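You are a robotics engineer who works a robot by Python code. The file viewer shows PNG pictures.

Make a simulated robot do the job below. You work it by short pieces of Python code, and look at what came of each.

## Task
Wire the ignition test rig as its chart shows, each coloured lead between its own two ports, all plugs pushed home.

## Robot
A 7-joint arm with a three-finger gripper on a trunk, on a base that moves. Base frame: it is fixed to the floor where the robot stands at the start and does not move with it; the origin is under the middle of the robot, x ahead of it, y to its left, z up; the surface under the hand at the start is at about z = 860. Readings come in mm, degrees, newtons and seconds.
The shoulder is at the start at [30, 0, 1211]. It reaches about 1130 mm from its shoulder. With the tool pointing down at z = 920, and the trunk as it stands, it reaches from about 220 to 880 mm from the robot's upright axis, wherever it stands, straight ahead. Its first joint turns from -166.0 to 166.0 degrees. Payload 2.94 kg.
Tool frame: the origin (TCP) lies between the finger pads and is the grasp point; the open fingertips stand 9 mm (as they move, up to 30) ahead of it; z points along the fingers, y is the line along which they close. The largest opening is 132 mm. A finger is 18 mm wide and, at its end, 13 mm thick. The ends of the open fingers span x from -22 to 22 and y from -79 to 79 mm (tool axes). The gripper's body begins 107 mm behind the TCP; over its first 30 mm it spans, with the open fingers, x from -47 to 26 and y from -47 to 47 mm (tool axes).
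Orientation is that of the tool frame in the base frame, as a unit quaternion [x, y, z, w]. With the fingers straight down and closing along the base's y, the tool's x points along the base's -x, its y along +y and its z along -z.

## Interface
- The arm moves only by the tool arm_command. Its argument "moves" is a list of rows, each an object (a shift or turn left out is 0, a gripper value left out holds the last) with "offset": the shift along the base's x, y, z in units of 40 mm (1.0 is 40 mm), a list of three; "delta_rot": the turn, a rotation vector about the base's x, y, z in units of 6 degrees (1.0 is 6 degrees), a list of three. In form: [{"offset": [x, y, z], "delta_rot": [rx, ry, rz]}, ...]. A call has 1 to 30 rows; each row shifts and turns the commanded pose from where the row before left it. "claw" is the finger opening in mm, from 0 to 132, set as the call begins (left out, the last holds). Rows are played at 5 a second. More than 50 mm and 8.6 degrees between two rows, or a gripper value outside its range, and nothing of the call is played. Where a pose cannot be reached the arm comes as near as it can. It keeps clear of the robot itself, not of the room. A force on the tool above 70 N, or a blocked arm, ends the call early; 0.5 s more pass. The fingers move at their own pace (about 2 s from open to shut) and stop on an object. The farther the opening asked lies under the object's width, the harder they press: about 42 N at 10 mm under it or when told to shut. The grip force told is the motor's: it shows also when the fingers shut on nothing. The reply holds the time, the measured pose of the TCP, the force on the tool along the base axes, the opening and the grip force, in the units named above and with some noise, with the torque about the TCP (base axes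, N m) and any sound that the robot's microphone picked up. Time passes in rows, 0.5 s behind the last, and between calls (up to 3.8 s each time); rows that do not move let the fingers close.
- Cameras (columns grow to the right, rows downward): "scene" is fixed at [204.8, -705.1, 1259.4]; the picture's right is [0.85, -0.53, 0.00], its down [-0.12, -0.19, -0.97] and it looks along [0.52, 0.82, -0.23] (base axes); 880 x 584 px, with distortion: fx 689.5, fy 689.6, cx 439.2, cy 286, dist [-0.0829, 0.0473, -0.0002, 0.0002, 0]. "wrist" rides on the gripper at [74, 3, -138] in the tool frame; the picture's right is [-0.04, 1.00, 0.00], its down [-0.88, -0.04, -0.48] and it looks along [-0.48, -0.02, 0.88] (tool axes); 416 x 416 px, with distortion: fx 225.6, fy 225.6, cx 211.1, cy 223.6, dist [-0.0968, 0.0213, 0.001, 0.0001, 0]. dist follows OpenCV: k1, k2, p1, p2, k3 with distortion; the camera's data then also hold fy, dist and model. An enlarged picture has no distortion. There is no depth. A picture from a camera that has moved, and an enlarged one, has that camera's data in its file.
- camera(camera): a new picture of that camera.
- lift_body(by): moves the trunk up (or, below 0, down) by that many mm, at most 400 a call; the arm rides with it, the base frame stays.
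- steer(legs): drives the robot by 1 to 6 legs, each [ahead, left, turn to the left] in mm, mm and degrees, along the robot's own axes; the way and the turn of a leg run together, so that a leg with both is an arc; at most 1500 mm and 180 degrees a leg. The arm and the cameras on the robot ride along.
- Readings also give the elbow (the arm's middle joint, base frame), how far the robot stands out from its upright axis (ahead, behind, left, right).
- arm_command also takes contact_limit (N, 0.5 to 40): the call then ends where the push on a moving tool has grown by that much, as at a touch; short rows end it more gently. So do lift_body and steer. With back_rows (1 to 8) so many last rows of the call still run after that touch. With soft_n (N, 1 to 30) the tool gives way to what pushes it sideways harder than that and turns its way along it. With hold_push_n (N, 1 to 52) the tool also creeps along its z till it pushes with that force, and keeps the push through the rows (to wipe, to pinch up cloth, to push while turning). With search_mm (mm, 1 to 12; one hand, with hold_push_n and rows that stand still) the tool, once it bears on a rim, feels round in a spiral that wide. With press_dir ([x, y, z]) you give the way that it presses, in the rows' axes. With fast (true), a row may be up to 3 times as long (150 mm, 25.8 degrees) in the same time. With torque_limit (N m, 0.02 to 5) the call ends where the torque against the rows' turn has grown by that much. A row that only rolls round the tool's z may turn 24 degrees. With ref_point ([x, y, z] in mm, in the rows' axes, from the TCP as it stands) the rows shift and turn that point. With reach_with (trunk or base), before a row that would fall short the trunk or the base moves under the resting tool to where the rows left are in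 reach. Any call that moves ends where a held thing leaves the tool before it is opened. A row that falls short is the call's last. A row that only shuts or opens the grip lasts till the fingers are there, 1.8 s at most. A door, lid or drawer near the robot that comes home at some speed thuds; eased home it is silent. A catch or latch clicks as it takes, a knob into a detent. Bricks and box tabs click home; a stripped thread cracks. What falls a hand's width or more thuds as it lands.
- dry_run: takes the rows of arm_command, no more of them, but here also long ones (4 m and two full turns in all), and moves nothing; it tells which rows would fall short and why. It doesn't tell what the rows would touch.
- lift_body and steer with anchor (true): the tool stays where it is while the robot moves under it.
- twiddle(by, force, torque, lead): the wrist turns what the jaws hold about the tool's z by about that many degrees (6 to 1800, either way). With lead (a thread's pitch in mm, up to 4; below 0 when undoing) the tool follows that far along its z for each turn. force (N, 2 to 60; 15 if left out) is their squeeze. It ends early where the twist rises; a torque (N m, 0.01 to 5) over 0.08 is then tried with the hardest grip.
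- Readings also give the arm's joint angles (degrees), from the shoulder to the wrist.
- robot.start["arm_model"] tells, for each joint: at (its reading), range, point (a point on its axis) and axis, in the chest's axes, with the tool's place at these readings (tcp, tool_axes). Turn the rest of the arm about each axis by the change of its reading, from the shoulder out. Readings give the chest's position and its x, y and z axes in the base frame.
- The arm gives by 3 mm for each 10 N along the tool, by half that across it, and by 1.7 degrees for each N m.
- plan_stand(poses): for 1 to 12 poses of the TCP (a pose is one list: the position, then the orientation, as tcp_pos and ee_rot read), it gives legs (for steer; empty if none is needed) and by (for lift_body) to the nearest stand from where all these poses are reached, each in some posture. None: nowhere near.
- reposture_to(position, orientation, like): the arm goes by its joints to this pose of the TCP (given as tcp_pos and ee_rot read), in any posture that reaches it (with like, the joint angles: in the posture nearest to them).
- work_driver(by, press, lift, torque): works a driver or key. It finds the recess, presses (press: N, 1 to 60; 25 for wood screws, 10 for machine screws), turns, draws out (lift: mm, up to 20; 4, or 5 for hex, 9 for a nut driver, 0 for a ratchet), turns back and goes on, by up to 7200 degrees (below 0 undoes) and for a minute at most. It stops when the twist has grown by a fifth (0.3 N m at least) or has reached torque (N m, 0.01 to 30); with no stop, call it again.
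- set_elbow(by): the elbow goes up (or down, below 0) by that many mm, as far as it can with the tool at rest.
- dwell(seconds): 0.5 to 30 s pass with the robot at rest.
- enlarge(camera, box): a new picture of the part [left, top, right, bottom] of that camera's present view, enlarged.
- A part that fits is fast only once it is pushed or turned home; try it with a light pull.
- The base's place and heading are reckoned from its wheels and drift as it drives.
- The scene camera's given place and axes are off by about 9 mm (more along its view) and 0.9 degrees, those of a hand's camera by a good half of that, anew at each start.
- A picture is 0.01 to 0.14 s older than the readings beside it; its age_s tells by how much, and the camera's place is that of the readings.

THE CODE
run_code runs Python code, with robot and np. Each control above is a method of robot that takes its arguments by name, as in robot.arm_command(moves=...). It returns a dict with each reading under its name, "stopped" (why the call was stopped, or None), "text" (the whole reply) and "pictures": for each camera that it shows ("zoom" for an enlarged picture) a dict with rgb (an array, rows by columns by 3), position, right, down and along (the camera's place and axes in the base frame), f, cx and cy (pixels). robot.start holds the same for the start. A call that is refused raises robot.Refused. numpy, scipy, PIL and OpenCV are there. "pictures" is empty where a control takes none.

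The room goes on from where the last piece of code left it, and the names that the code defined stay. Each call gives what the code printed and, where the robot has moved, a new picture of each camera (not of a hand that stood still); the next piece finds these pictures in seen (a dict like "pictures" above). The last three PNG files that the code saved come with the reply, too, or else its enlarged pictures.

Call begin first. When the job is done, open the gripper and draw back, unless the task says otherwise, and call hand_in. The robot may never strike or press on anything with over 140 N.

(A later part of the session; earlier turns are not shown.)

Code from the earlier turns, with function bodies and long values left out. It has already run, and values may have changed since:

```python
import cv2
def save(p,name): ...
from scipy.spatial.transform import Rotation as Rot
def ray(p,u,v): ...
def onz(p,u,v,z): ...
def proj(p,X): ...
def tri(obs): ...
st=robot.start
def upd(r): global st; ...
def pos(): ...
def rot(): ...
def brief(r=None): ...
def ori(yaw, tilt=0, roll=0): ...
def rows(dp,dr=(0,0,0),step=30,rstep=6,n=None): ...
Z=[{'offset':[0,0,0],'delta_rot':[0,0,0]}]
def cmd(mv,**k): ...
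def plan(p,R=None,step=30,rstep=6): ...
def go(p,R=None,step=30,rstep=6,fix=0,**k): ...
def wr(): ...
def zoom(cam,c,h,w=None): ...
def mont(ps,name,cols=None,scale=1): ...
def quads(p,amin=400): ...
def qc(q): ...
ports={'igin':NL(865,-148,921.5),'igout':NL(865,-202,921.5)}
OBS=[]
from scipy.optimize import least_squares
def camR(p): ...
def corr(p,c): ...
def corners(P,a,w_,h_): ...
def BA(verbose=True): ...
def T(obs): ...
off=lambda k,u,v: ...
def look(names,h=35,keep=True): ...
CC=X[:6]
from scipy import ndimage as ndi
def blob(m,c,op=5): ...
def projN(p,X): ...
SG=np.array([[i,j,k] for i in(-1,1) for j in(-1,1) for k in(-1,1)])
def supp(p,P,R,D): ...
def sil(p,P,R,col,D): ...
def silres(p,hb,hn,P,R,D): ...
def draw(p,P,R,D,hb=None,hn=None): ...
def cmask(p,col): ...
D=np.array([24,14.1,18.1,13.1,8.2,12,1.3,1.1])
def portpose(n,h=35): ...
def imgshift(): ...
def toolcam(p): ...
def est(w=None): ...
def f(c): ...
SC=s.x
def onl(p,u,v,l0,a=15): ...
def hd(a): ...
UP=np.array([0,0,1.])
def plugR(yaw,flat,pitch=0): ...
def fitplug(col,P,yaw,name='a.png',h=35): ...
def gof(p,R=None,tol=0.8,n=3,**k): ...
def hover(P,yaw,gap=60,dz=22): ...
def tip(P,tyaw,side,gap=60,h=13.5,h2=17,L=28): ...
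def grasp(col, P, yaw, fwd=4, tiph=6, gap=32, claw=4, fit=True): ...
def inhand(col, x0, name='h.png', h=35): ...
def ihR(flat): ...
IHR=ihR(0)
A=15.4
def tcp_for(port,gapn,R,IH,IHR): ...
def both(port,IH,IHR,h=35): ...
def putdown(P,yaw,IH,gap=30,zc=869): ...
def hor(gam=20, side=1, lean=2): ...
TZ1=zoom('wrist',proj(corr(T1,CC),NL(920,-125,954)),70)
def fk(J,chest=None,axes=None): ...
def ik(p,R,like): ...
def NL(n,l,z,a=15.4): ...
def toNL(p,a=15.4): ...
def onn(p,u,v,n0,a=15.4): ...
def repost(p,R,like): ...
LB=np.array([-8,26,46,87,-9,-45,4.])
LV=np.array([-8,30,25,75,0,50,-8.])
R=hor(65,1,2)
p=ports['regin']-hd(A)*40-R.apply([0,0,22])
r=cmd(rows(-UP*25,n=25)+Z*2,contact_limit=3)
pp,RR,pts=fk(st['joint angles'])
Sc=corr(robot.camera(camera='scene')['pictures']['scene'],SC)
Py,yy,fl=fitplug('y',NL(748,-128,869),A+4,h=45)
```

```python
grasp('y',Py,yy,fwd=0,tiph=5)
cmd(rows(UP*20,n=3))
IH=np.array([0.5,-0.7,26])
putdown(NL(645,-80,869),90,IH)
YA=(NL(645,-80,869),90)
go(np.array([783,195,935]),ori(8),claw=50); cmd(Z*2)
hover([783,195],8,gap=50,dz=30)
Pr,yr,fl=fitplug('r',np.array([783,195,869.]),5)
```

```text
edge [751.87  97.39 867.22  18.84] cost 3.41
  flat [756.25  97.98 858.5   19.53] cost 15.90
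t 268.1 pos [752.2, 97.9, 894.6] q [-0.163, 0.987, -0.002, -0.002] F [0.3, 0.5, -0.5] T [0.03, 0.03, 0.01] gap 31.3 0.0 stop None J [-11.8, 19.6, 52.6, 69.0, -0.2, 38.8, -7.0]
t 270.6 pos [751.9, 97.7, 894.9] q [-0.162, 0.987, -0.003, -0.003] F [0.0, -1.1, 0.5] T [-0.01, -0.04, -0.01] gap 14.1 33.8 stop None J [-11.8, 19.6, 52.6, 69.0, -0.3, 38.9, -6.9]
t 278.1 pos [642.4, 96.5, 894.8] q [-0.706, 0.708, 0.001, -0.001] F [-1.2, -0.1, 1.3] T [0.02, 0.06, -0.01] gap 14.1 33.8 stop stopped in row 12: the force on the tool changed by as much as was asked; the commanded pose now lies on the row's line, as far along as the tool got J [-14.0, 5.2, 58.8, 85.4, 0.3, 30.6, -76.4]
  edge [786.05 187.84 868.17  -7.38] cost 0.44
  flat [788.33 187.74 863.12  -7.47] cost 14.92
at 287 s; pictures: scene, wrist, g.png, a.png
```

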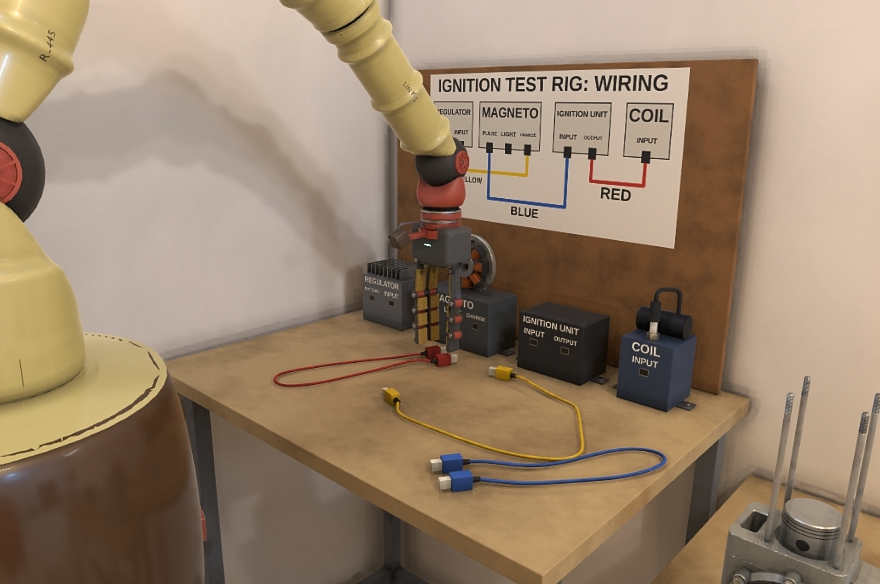

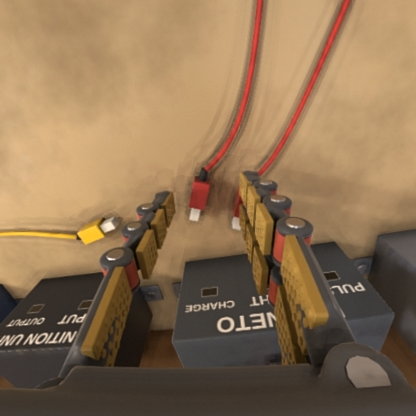

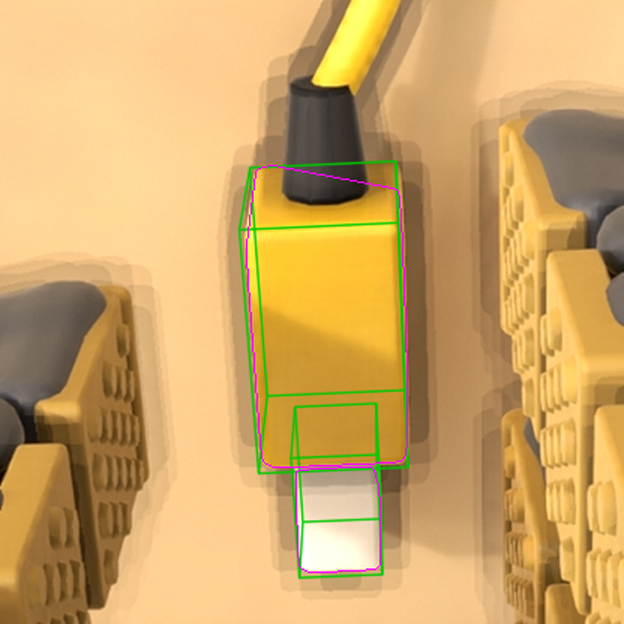

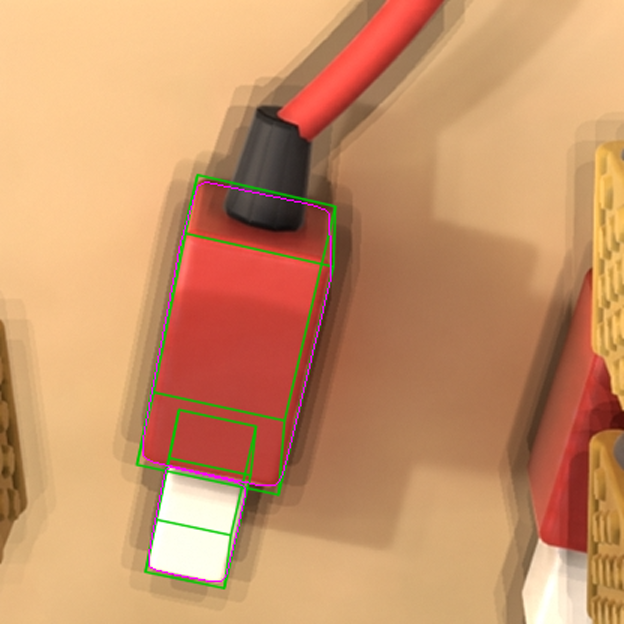

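```python
Pr,yr=grasp('r',Pr,yr,fwd=0,tiph=5,gap=25)
cmd(rows(UP*60,n=4)); 
IH=np.array([0,-0.7,25.5])
TOP=NL(925,-128,964)
def overtop():
    R=ori(A); p=TOP-R.apply(IH)
    go(np.r_[pos()[:2],p[2]+30],step=20); go(p+UP*30-hd(A)*70,R,step=15,rstep=4); go(p+UP*25,R,step=15)
    gof(p+UP*8,R); brief()
    z=zoom('wrist',(208,205),45); zc=corr(z,CC); im=draw(toolcam(z),IH,ihR(0),D)
    q,_=projN(zc,np.array([NL(883,-120.7,955),NL(960,-120.7,955)])); cv2.line(im,tuple(q[0].astype(int)),tuple(q[1].astype(int)),(255,0,255),1,cv2.LINE_AA)
    mont([z,im],'a.png',2,1.5)
overtop()
```

```text
edge [786.4  186.66 868.96  -7.37] cost 0.31
  flat [788.16 186.28 865.04  -7.61] cost 14.69
t 291.0 pos [786.3, 187.0, 894.2] q [0.066, 0.998, 0.002, 0.0] F [0.3, 0.3, -0.5] T [0.03, 0.01, -0.01] gap 24.8 0.0 stop None J [-18.7, 27.9, 45.7, 62.8, 0.3, 43.2, 25.7]
t 293.5 pos [786.2, 186.9, 894.2] q [0.066, 0.998, 0.001, -0.001] F [1.5, 0.8, 2.1] T [-0.02, 0.01, -0.03] gap 14.0 37.1 stop None J [-18.7, 28.0, 45.6, 62.7, 0.2, 43.4, 25.8]
t 303.1 pos [926.2, 122.6, 996.5] q [-0.134, 0.991, 0.0, 0.0] F [-0.1, 0.0, 0.6] T [0.01, 0.03, -0.01] gap 14.0 37.9 stop None J [-11.0, 42.1, 28.8, 45.3, 0.0, 63.3, -4.8]
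at 303 s; pictures: scene, wrist, g.png, a.png
```

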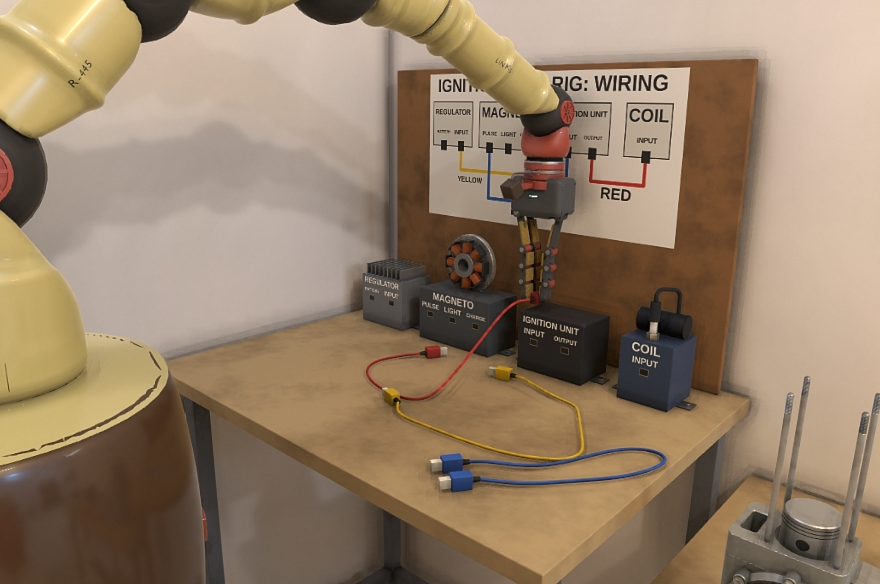

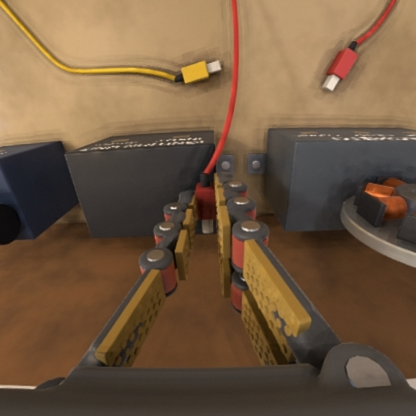

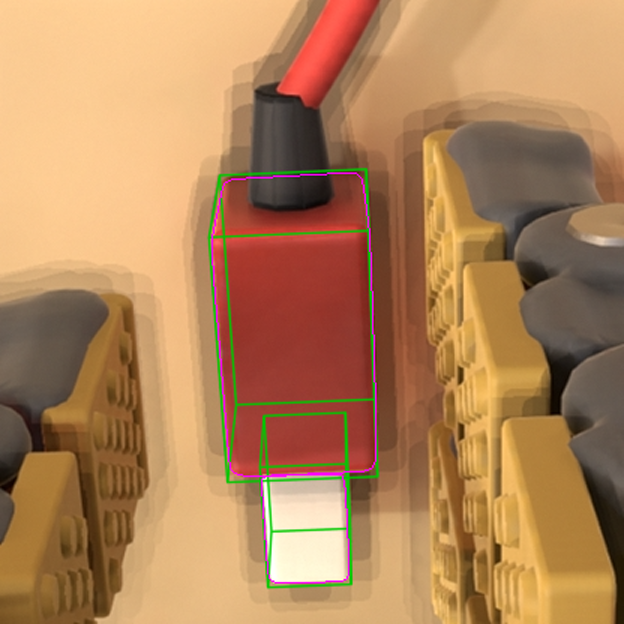

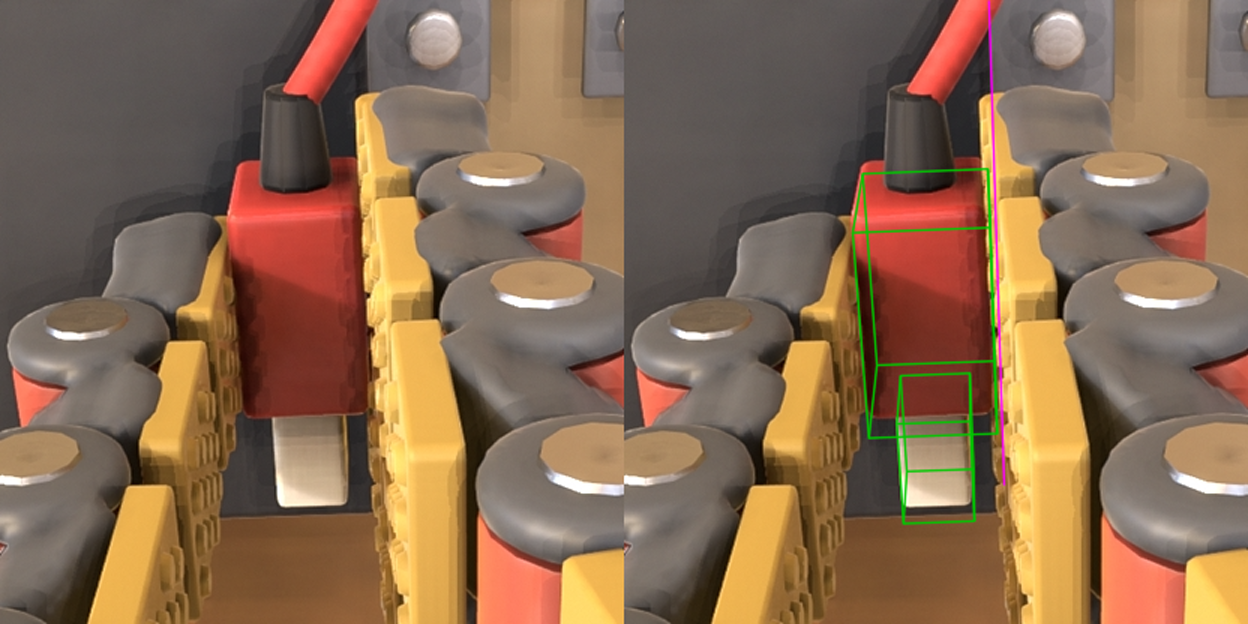

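```python
cmd(rows(-hd(A+90)*4)+Z)
cmd(rows(-UP*12,n=12),contact_limit=2.5); brief(); print(toNL(est()[0]))
cmd(Z*8,claw=22); brief()
z=zoom('wrist',(208,205),45)
upd(robot.dwell(seconds=2))
z2_=zoom('wrist',(208,205),45)
mont([z,z2_],'a.png',2,1.5)
Sc=corr(robot.camera(camera='scene')['pictures']['scene'],SC); save(zoom('scene',proj(Sc,TOP-UP*20),48,73),'b.png')
```

```text
t 306.1 pos [925.8, 118.7, 988.5] q [-0.134, 0.991, 0.0, 0.0] F [-0.3, 0.1, -0.6] T [-0.02, -0.05, 0.03] gap 14.0 37.2 stop stopped in row 9: the force on the tool changed by as much as was asked; the commanded pose now lies on the row's line, as far along as the tool got J [-10.6, 41.9, 28.9, 45.3, 0.1, 63.4, -5.1]
[ 924.3  -131.57  989.44]
t 308.3 pos [926.2, 118.8, 988.5] q [-0.134, 0.991, 0.0, -0.001] F [-0.4, -0.3, 0.5] T [-0.02, 0.01, -0.02] gap 22.2 0.0 stop None J [-10.6, 42.1, 28.8, 45.2, 0.0, 63.6, -5.1]
at 310 s; pictures: scene, wrist, a.png, b.png
```

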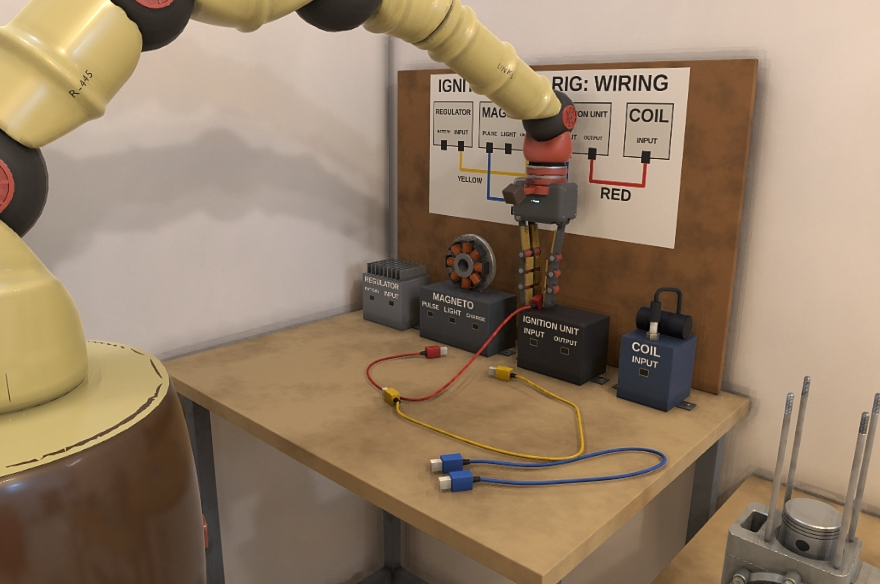

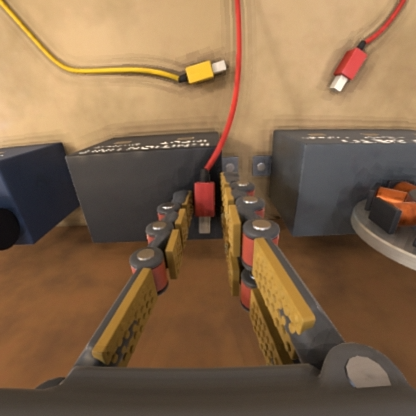

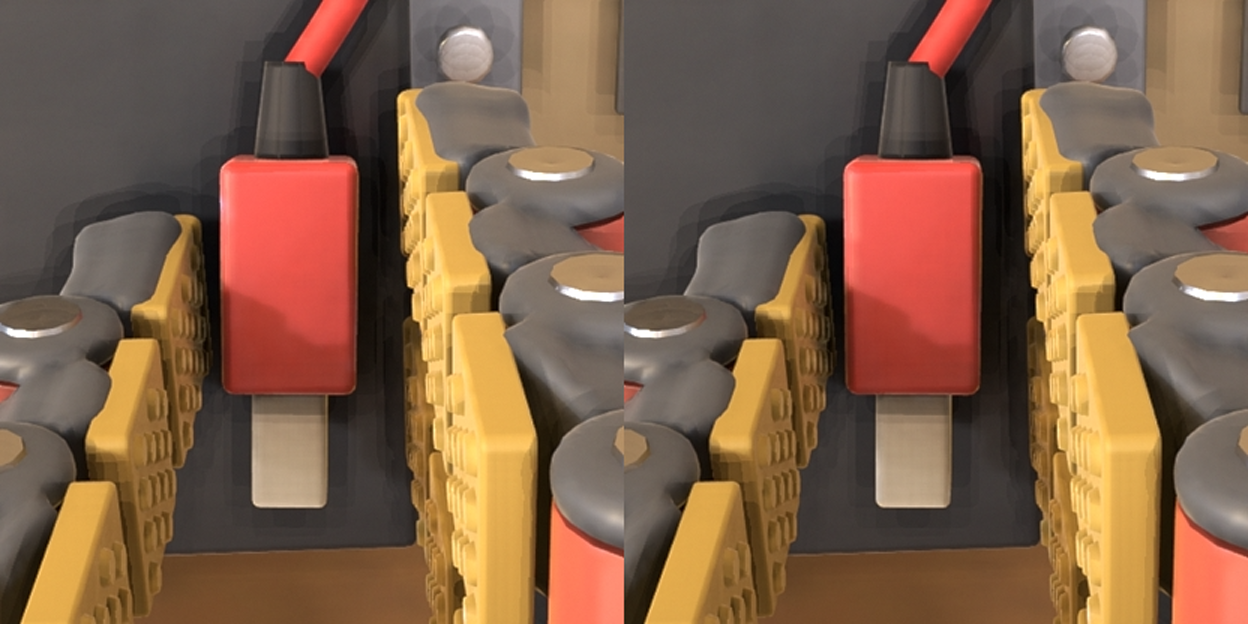

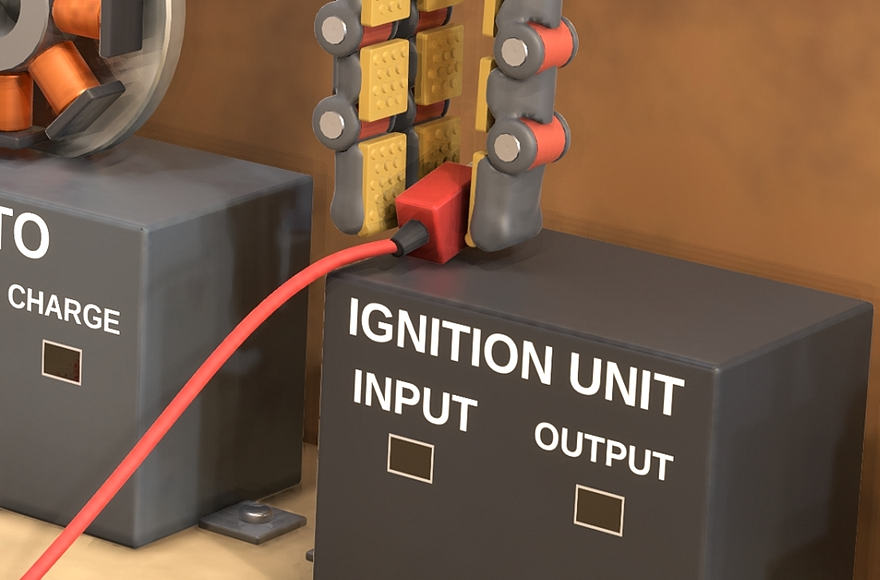

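```python
def fitfree(views,col,P,R,prior=None,name='a.png',usebody=True):
    H_=[sil(p,P,R,col,D) for p in views]
    def f(x):
        Q=R*Rot.from_rotvec(np.radians(x[3:6]))
        o=[silres(p,*h,x[:3]+(x[6:9] if i else 0),Q,D) for i,(p,h) in enumerate(zip(views,H_))]
        return np.concatenate(o+[x[6:9]*0.7]+([prior(x[:3],Q)] if prior else []))
    s=least_squares(f,np.r_[P,np.zeros(6)],loss='soft_l1',f_scale=.3); x=s.x; Q=R*Rot.from_rotvec(np.radians(x[3:6]))
    ims=[draw(p,x[:3]+(x[6:9] if i else 0),Q,D,*h) for i,(p,h) in enumerate(zip(views,H_))]
    ims=[i if i.shape[1]==416 else i[82:498,232:648] for i in ims]
    if name: mont(ims,name,len(ims),1.5)
    print('fit',toNL(x[:3]),'yaw,pitch,roll',Q.as_euler('ZYX',degrees=True),'scene off',x[6:9],'cost %.2f'%s.cost)
    return x[:3],Q
def ontop(P,Q): return np.array([((P+Q.apply(SG*(D[:3]/2-1.3)))[:,2].min()-1.3-955)*1.0])
def views(P,h=35):
    w=wr(); z=corr(zoom('wrist',proj(corr(w,CC),P),h),CC)
    Sc=corr(robot.camera(camera='scene')['pictures']['scene'],SC); zs=corr(zoom('scene',proj(Sc,P),48,73),SC)
    return [z,zs]
cmd(Z*4,claw=40); cmd(rows(UP*30,n=6)+Z*2)
Pt,Qt=fitfree(views(NL(921,-132,968)),'r',NL(921,-132,968),plugR(A,0,-22),ontop)
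print(toNL(onz(corr(TZ1,CC),450/1.5,358/1.5,860)))
```

```text
fit [ 920.58 -134.52  968.06] yaw,pitch,roll [ 12.42 -16.12  -1.51] scene off [-1.72  0.51 -0.3 ] cost 7.04
[994.03 -88.2  860.  ]
at 314 s; pictures: scene, wrist, a.png
```

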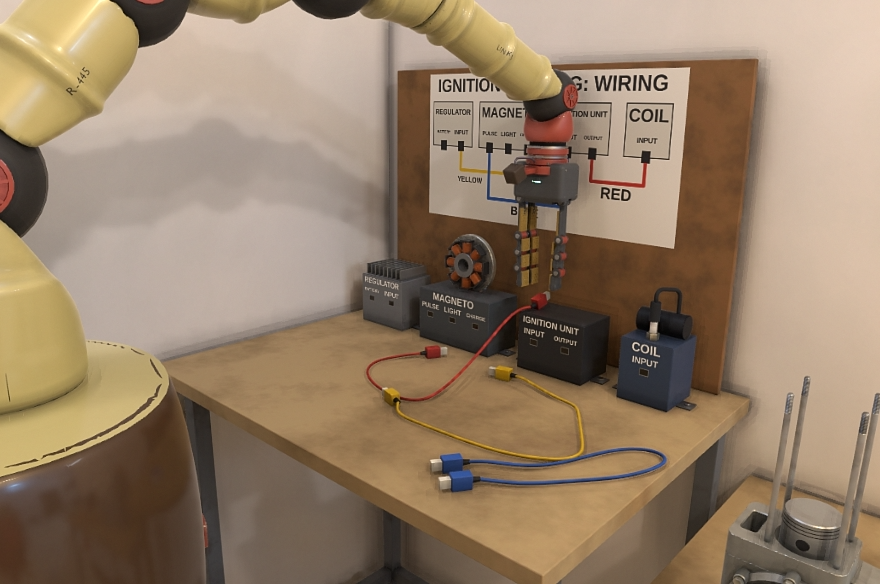

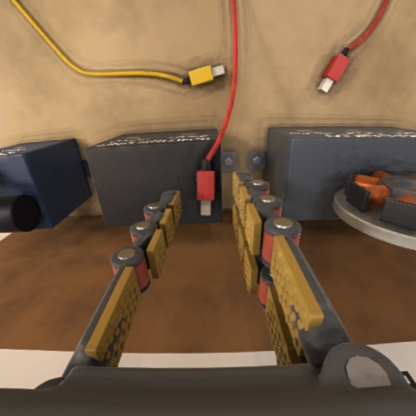

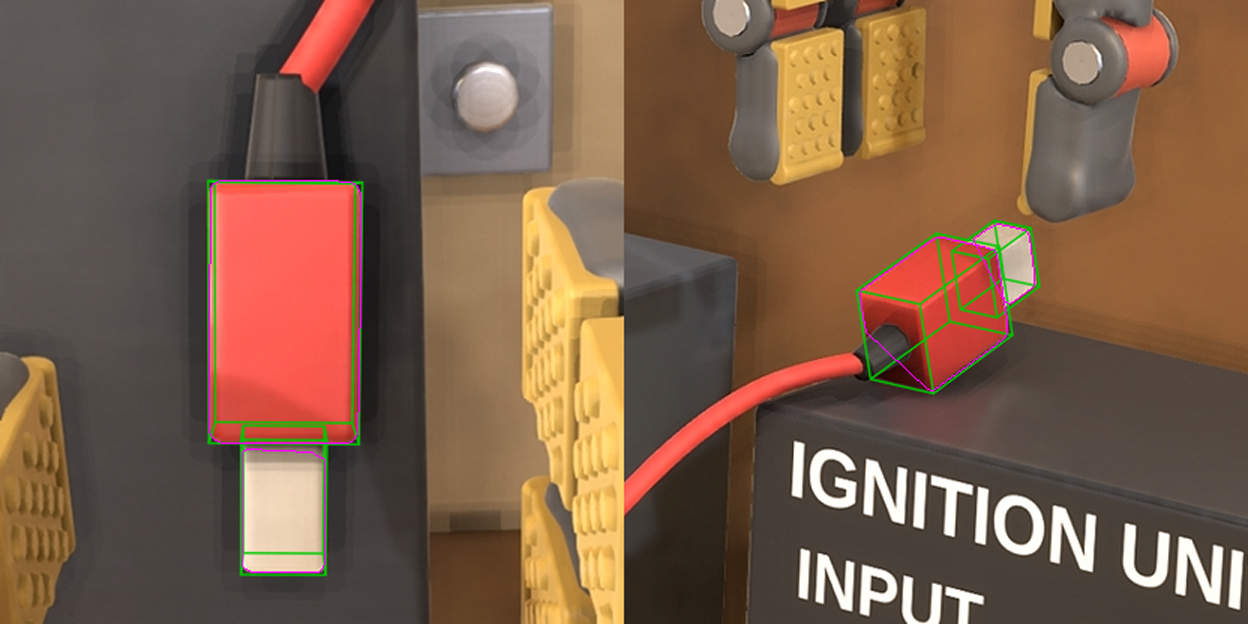

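```python
def toB():
    cmd(rows(UP*40,n=2)); go(NL(820,-127,1100),claw=44)
    repost(NL(850,-127,1090),ori(A,80),[-8,10,50,90,-5,-50,0])
def behind(Pt,gam=85,xo=-3,zc=26.5,dz=0,l=-126.3):
    R=ori(A,gam); p=toNL(Pt); p[1]=l; return NL(*p)-R.apply([xo,0,zc])+UP*dz,R
toB()
p,R=behind(Pt,dz=45); gof(p,R); brief()
p,R=behind(Pt,dz=22); gof(p,R); brief()
w=wr(); z=zoom('wrist',proj(corr(w,CC),Pt),50)
im=draw(corr(z,CC),Pt,Qt,D); mont([z,im],'a.png',2,1.5)
```

```text
t 319.7 pos [853.9, 102.6, 1089.3] q [-0.101, 0.759, 0.086, 0.637] F [0.1, 0.3, -0.1] T [0.0, 0.0, 0.0] gap 44.3 0.0 stop None J [-7.3, 0.7, 67.5, 88.1, -9.8, -56.8, 4.1]
t 322.5 pos [895.1, 115.8, 1011.3] q [-0.099, 0.73, 0.091, 0.67] F [0.2, 0.2, 0.7] T [0.01, -0.01, 0.02] gap 44.3 0.1 stop None J [-8.0, 16.5, 69.2, 74.4, -8.4, -65.6, 2.9]
t 324.8 pos [895.8, 116.1, 989.2] q [-0.099, 0.731, 0.09, 0.669] F [0.0, 0.6, 0.0] T [-0.01, -0.01, -0.04] gap 44.3 0.1 stop None J [-8.2, 19.7, 69.6, 72.2, -8.1, -66.8, 2.6]
at 325 s; pictures: scene, wrist, a.png
```

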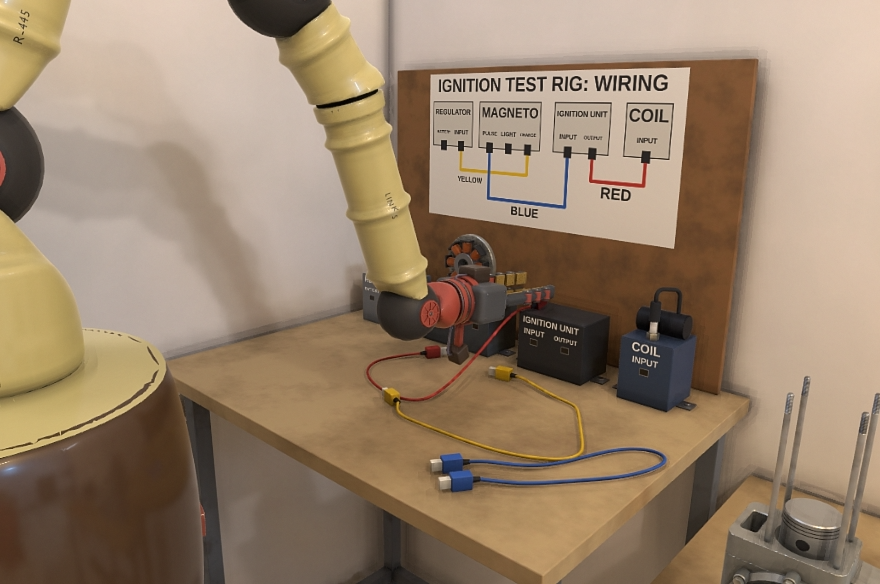

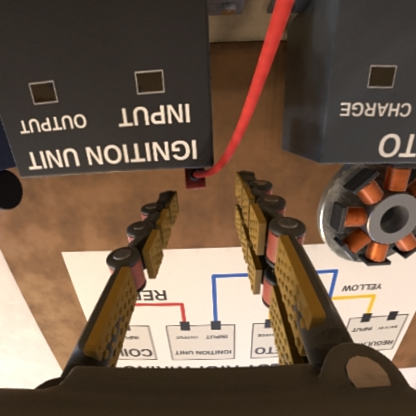

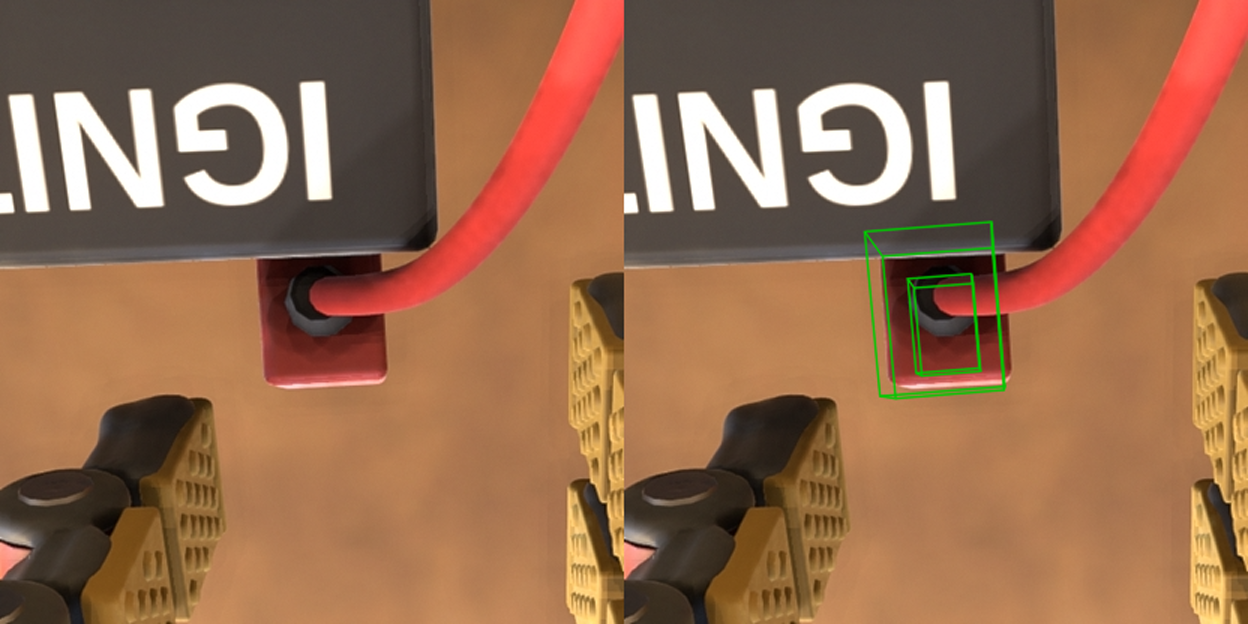

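```python
def edgecheck():
    w=wr(); zc=corr(w,CC); z=zoom('wrist',proj(zc,NL(883,-120.7,942)),35); zc=corr(z,CC); zt=toolcam(z)
    g=z['rgb'].astype(float); rb=g[...,0]-g[...,2]; out=[]
    for zz in np.linspace(928,950,8):
        ls=np.linspace(-126,-115,111); q,_=projN(zc,np.array([NL(883,l,zz) for l in ls]))
        v=ndi.map_coordinates(rb,[q[:,1],q[:,0]],order=1); th=(v[:15].mean()+v[-15:].mean())/2
        k=np.argmax(v>th); X=NL(883,ls[k],zz); M=camR(zc).T@(X-zc['position']); out.append((zt['position']+camR(zt)@M)[1])
    print('edge at tool y',np.round(out,1)); return np.median(out),z
ey,z=edgecheck()
p,R=behind(Pt,xo=-1)
r=go(p+UP*4,R,contact_limit=3); brief()
gof(p,R,contact_limit=3); brief()
ey,z=edgecheck()
z2_=zoom('wrist',(208,205),50); mont([z,z2_],'a.png',2,1.5)
Sc=corr(robot.camera(camera='scene')['pictures']['scene'],SC); save(zoom('scene',proj(Sc,TOP-UP*10),48,73),'b.png')
```

```text
edge at tool y [6.  5.9 5.9 5.9 5.9 5.9 5.9 6. ]
t 326.1 pos [895.5, 116.3, 973.7] q [-0.099, 0.731, 0.09, 0.669] F [0.1, 0.6, -0.4] T [-0.02, 0.0, 0.04] gap 44.3 0.0 stop None J [-8.3, 21.9, 69.8, 70.6, -8.0, -67.6, 2.4]
t 327.6 pos [895.0, 115.8, 969.7] q [-0.096, 0.729, 0.092, 0.671] F [1.3, 0.0, 0.1] T [0.0, -0.01, -0.01] gap 44.3 0.1 stop None J [-8.2, 22.6, 70.0, 70.1, -8.0, -68.4, 2.7]
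edge at tool y [5.3 5.4 5.4 5.4 5.2 5.2 5.1 5. ]
at 328 s; pictures: scene, wrist, a.png, b.png
```

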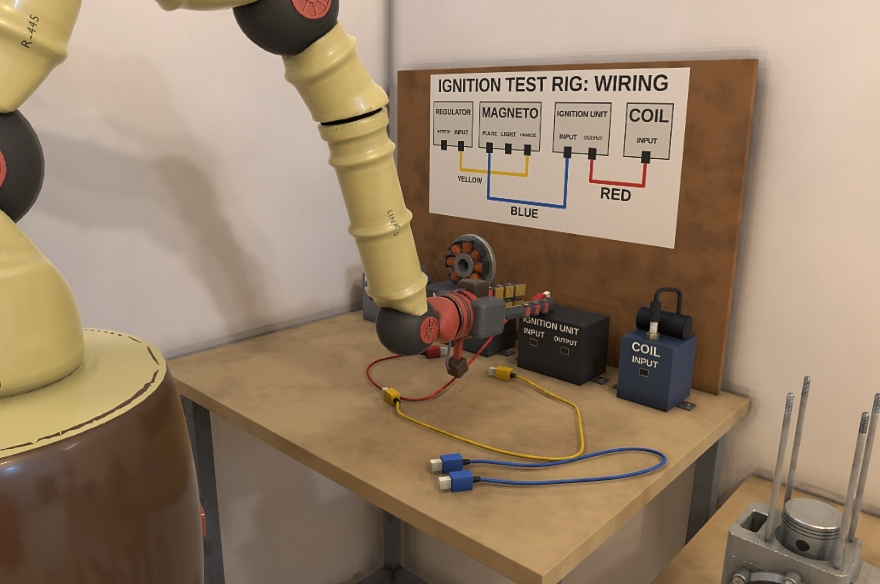

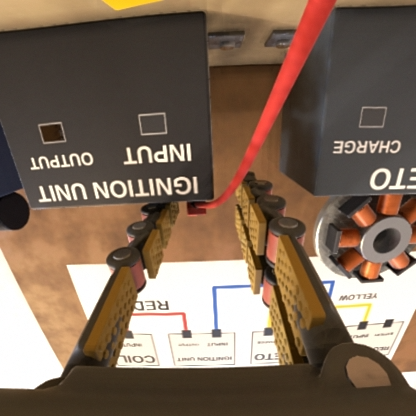

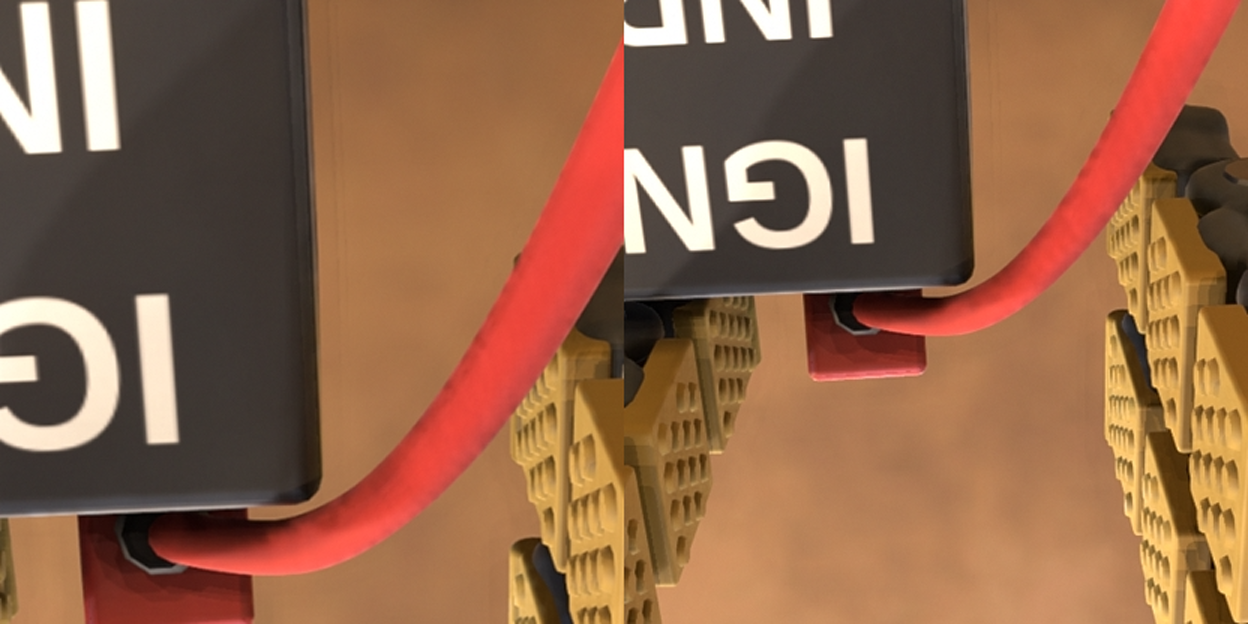

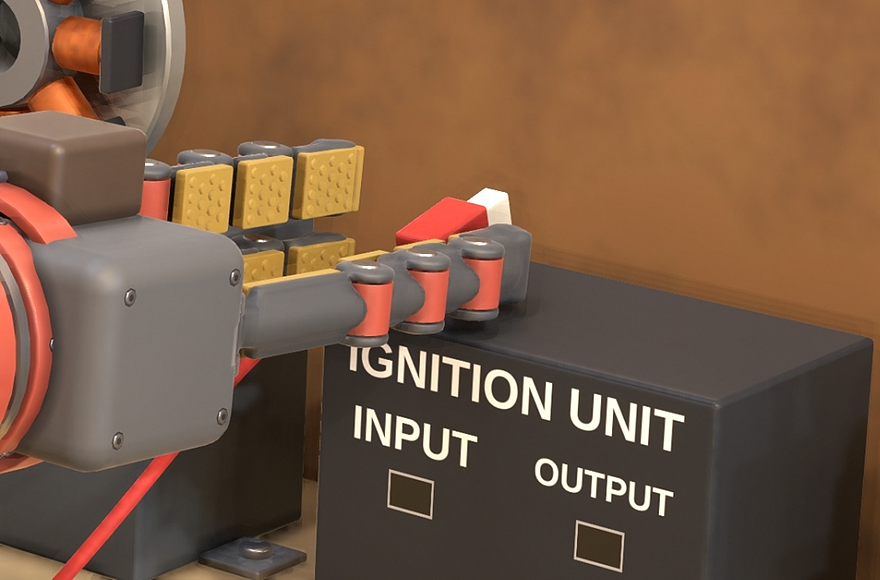

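```python
cmd(rows(hd(A+90)*0.5)+Z*3,claw=26); brief()
cmd(Z*4,claw=18); brief()
cmd(Z*6,claw=3); brief()
cmd(rows(UP*25,n=8)+Z*2,contact_limit=5); brief()
z2_=zoom('wrist',(208,205),35); mont([z2_],'a.png',1,1.5)
Sc=corr(robot.camera(camera='scene')['pictures']['scene'],SC); save(zoom('scene',proj(Sc,TOP+UP*20),48,73),'b.png')
```

```text
t 329.2 pos [895.3, 117.8, 968.7] q [-0.097, 0.73, 0.092, 0.671] F [-0.5, 0.3, 0.1] T [-0.01, 0.0, 0.02] gap 26.0 0.1 stop None J [-8.3, 22.6, 70.0, 70.1, -7.9, -68.3, 2.6]
t 330.6 pos [895.1, 117.7, 968.7] q [-0.098, 0.729, 0.092, 0.671] F [0.6, 0.3, 0.9] T [0.03, 0.01, -0.02] gap 18.0 0.0 stop None J [-8.3, 22.5, 70.0, 70.2, -7.9, -68.3, 2.6]
t 332.6 pos [895.6, 117.9, 968.7] q [-0.098, 0.731, 0.091, 0.67] F [-0.5, -0.1, 0.3] T [-0.02, 0.0, 0.01] gap 14.7 41.1 stop None J [-8.3, 22.6, 69.9, 70.2, -7.9, -68.1, 2.5]
t 334.8 pos [895.7, 117.4, 992.3] q [-0.098, 0.731, 0.091, 0.67] F [0.6, -0.2, -0.2] T [0.01, 0.02, 0.02] gap 14.7 41.9 stop None J [-8.3, 19.2, 69.5, 72.6, -8.1, -66.8, 2.7]
at 335 s; pictures: scene, wrist, a.png, b.png
```

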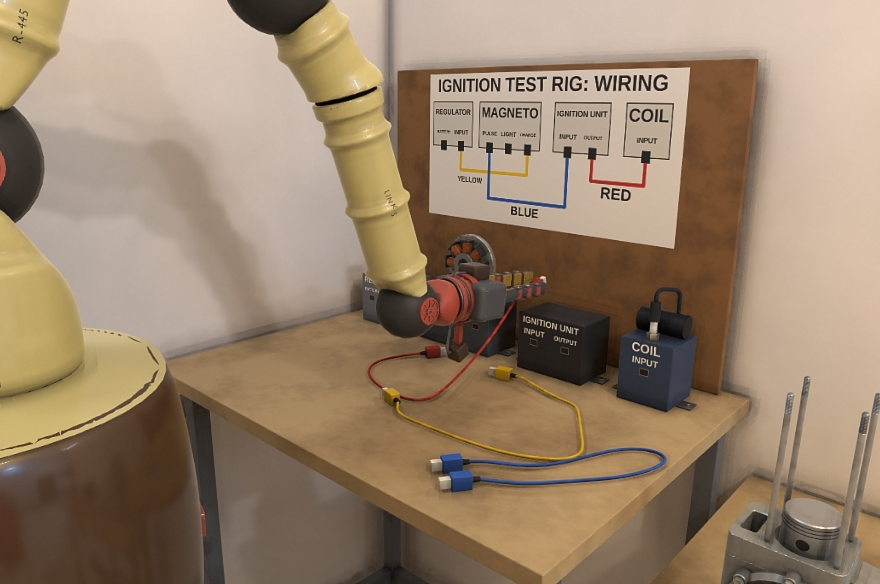

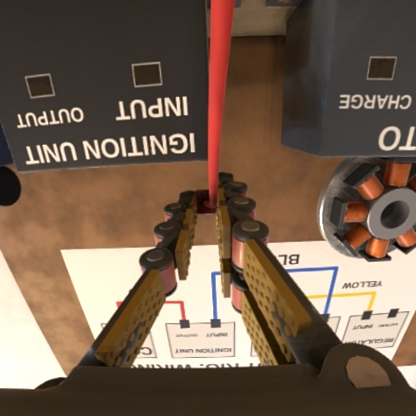

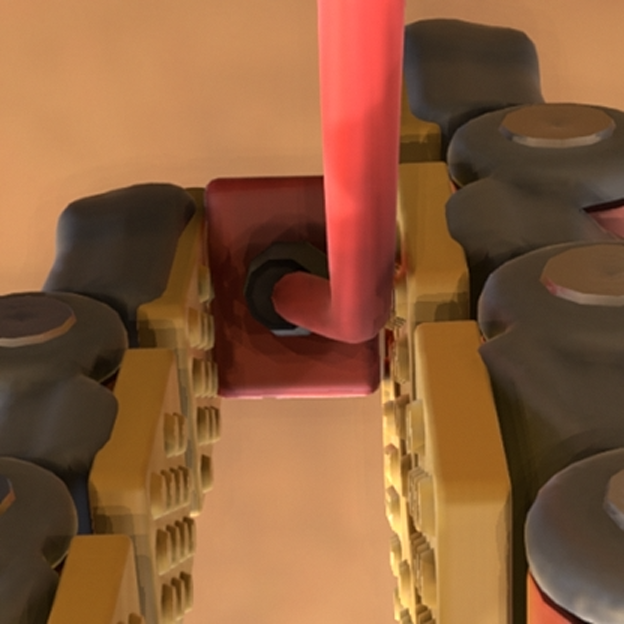

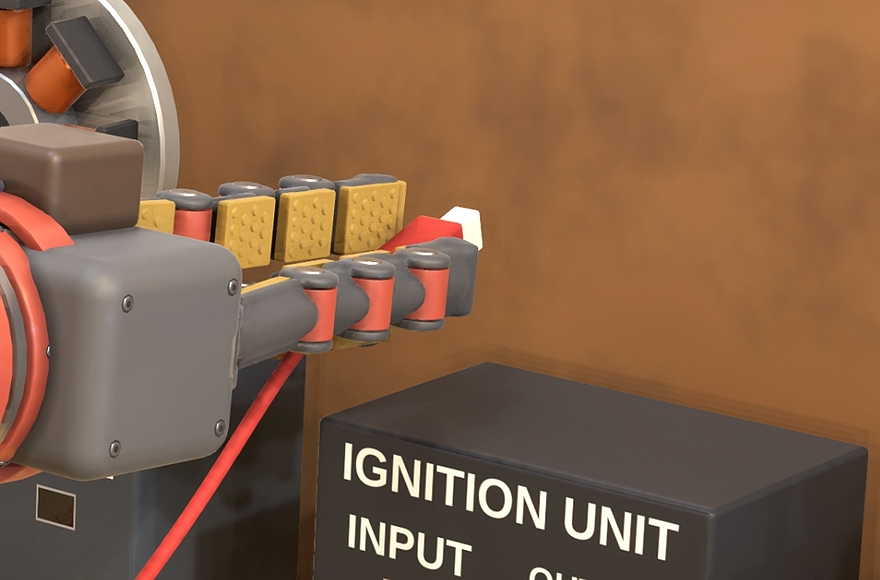

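```python
an2=np.radians(np.arange(0,360,1.5)); DIR2=np.c_[np.cos(an2),np.sin(an2)]
def contour(p,col,c,rad):
    m=cmask(p,col).astype(np.uint8); yy_,xx_=np.mgrid[:m.shape[0],:m.shape[1]]
    m&=(np.hypot(xx_-c[0],yy_-c[1])<rad).astype(np.uint8)
    m=cv2.morphologyEx(m,cv2.MORPH_OPEN,np.ones((3,3),np.uint8))
    cs,_=cv2.findContours(m,cv2.RETR_EXTERNAL,cv2.CHAIN_APPROX_NONE)
    cs=[k[:,0].astype(float) for k in cs if cv2.contourArea(k)>60]
    return np.concatenate(cs)[::2] if cs else np.zeros((0,2))
def sdist(p,pts,P,R,part):
    L,Wd,H,l,w_,h_,r1,r2=D
    loc,r=(SG*(np.array([L,Wd,H])/2-r1),r1) if part==0 else (SG*(np.array([l,w_,h_])/2-r2)+[L/2+l/2,0,0],r2)
    b,db=projN(p,P+R.apply(loc)); s=(b@DIR2.T+(r*p['f']/db)[:,None]).max(0)
    return ((pts@DIR2.T-s).max(1)+0.5)*db.mean()/p['f']
def sceneview(IH):
    e,R=est(); Sc=corr(robot.camera(camera='scene')['pictures']['scene'],SC)
    z=corr(zoom('scene',proj(Sc,e+R.apply(IH)),48,73),SC); q=dict(z)
    q['position']=R.inv().apply(z['position']-e); q['right'],q['down'],q['along']=R.inv().apply(camR(z).T); q['kind']='scene'; return q
def wristview(IH):
    w=wr(); q=toolcam(zoom('wrist',proj(toolcam(w),IH),35)); q['kind']='wrist'; return q
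def ihG(g): return ori(0,g).inv()*plugR(0,0)
def fithand(V,col,IH,IHR,name='a.png'):
    data=[]
    for i,p in enumerate(V):
        for part,cc in ((0,col),(1,'w')):
            if p['kind']=='wrist' and part==1: continue
            c,d=projN(p,IH+IHR.apply([0 if part==0 else 18.5,0,0]))
            data.append((i,part,contour(p,cc,c[0],(21 if part==0 else 15)*p['f']/d[0])))
    off=lambda x,i: camR(V[i])[:,:2]@x[6+2*i:8+2*i] if V[i]['kind']=='scene' else 0
    def raw(x):
        Q=IHR*Rot.from_rotvec(np.radians(x[3:6]))
        return np.concatenate([sdist(V[i],pts,x[:3]+off(x,i),Q,part) for i,part,pts in data if len(pts)])
    x=np.r_[IH,np.zeros(3+2*len(V))]
    for sc in (1.5,0.7,0.35,0.2,0.15):
        def f(x):
            d=raw(x); s_=np.where(d>0,sc*1.5,sc)
            return np.r_[d/np.sqrt(s_**2+d**2)*0.5,x[6:]/1.5,x[3:6]/np.array([2,8,3]),(x[1]+0.7)/0.7]
        x=least_squares(f,x,diff_step=None,x_scale=1.).x
    Q=IHR*Rot.from_rotvec(np.radians(x[3:6])); ims=[]
    for i,p in enumerate(V):
        im=draw(p,x[:3]+off(x,i),Q,D)
        for j,part,pts in data:
            if j==i:
                for a in pts.astype(int): im[a[1],a[0]]=(255,0,255)
        if im.shape[1]!=416:
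            c=projN(p,x[:3]+Q.apply([6,0,0]))[0][0].astype(int); im=cv2.resize(im[c[1]-130:c[1]+130,c[0]-130:c[0]+130],(416,416),interpolation=cv2.INTER_CUBIC)
        ims.append(im)
    mont(ims,name,2,1.5)
    ax=Q.apply([1,0,0]); print('IH',x[:3],'gamma %.1f skew %.1f'%(np.degrees(np.arctan2(ax[2],-ax[0])),np.degrees(np.arcsin(ax[1]))),'rel',np.degrees((ihG(np.degrees(np.arctan2(ax[2],-ax[0]))).inv()*Q).as_rotvec()),'offs',x[6:])
    return x[:3],Q
def plugpose(P,yaw,pitch=0,roll=0):
    R=Rot.from_euler('ZYX',[yaw,pitch,roll],degrees=True)*IHR.inv(); return np.array(P)-R.apply(IH),R
IH=np.array([0,-0.7,26.5]); IHR=ihG(67)
go(pos()-hd(A)*70+UP*10)
go(*plugpose(NL(815,-170,1000),-25,-10,0),step=15,rstep=5); cmd(Z*2); brief()
V=[wristview(IH),sceneview(IH)]
go(*plugpose(NL(815,-170,1000),-15,10,-80),step=15,rstep=5); cmd(Z*2); brief()
V+=[sceneview(IH),wristview(IH)]
IH1,IHR1=fithand(V,'r',IH,IHR)
```

```text
t 338.9 pos [809.1, 63.5, 1007.6] q [0.171, 0.762, -0.136, 0.609] F [0.3, 1.0, -0.3] T [-0.02, -0.02, 0.0] gap 14.7 42.0 stop None J [-26.0, 10.9, 67.0, 83.0, 56.0, -66.0, -15.9]
t 343.4 pos [809.6, 67.4, 1005.6] q [-0.312, 0.718, -0.547, 0.297] F [-0.8, -0.2, -0.6] T [-0.04, -0.01, -0.01] gap 14.7 41.9 stop None J [-30.0, 25.4, 48.1, 87.4, 72.9, -70.5, -103.5]
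IH [ 1.05 -0.38 26.06] gamma 69.3 skew 2.0 rel [0.42 0.01 2.04] offs [ 0.    0.   -0.23 -0.13 -0.12  0.67  0.    0.  ]
at 343 s; pictures: scene, wrist, a.png
```

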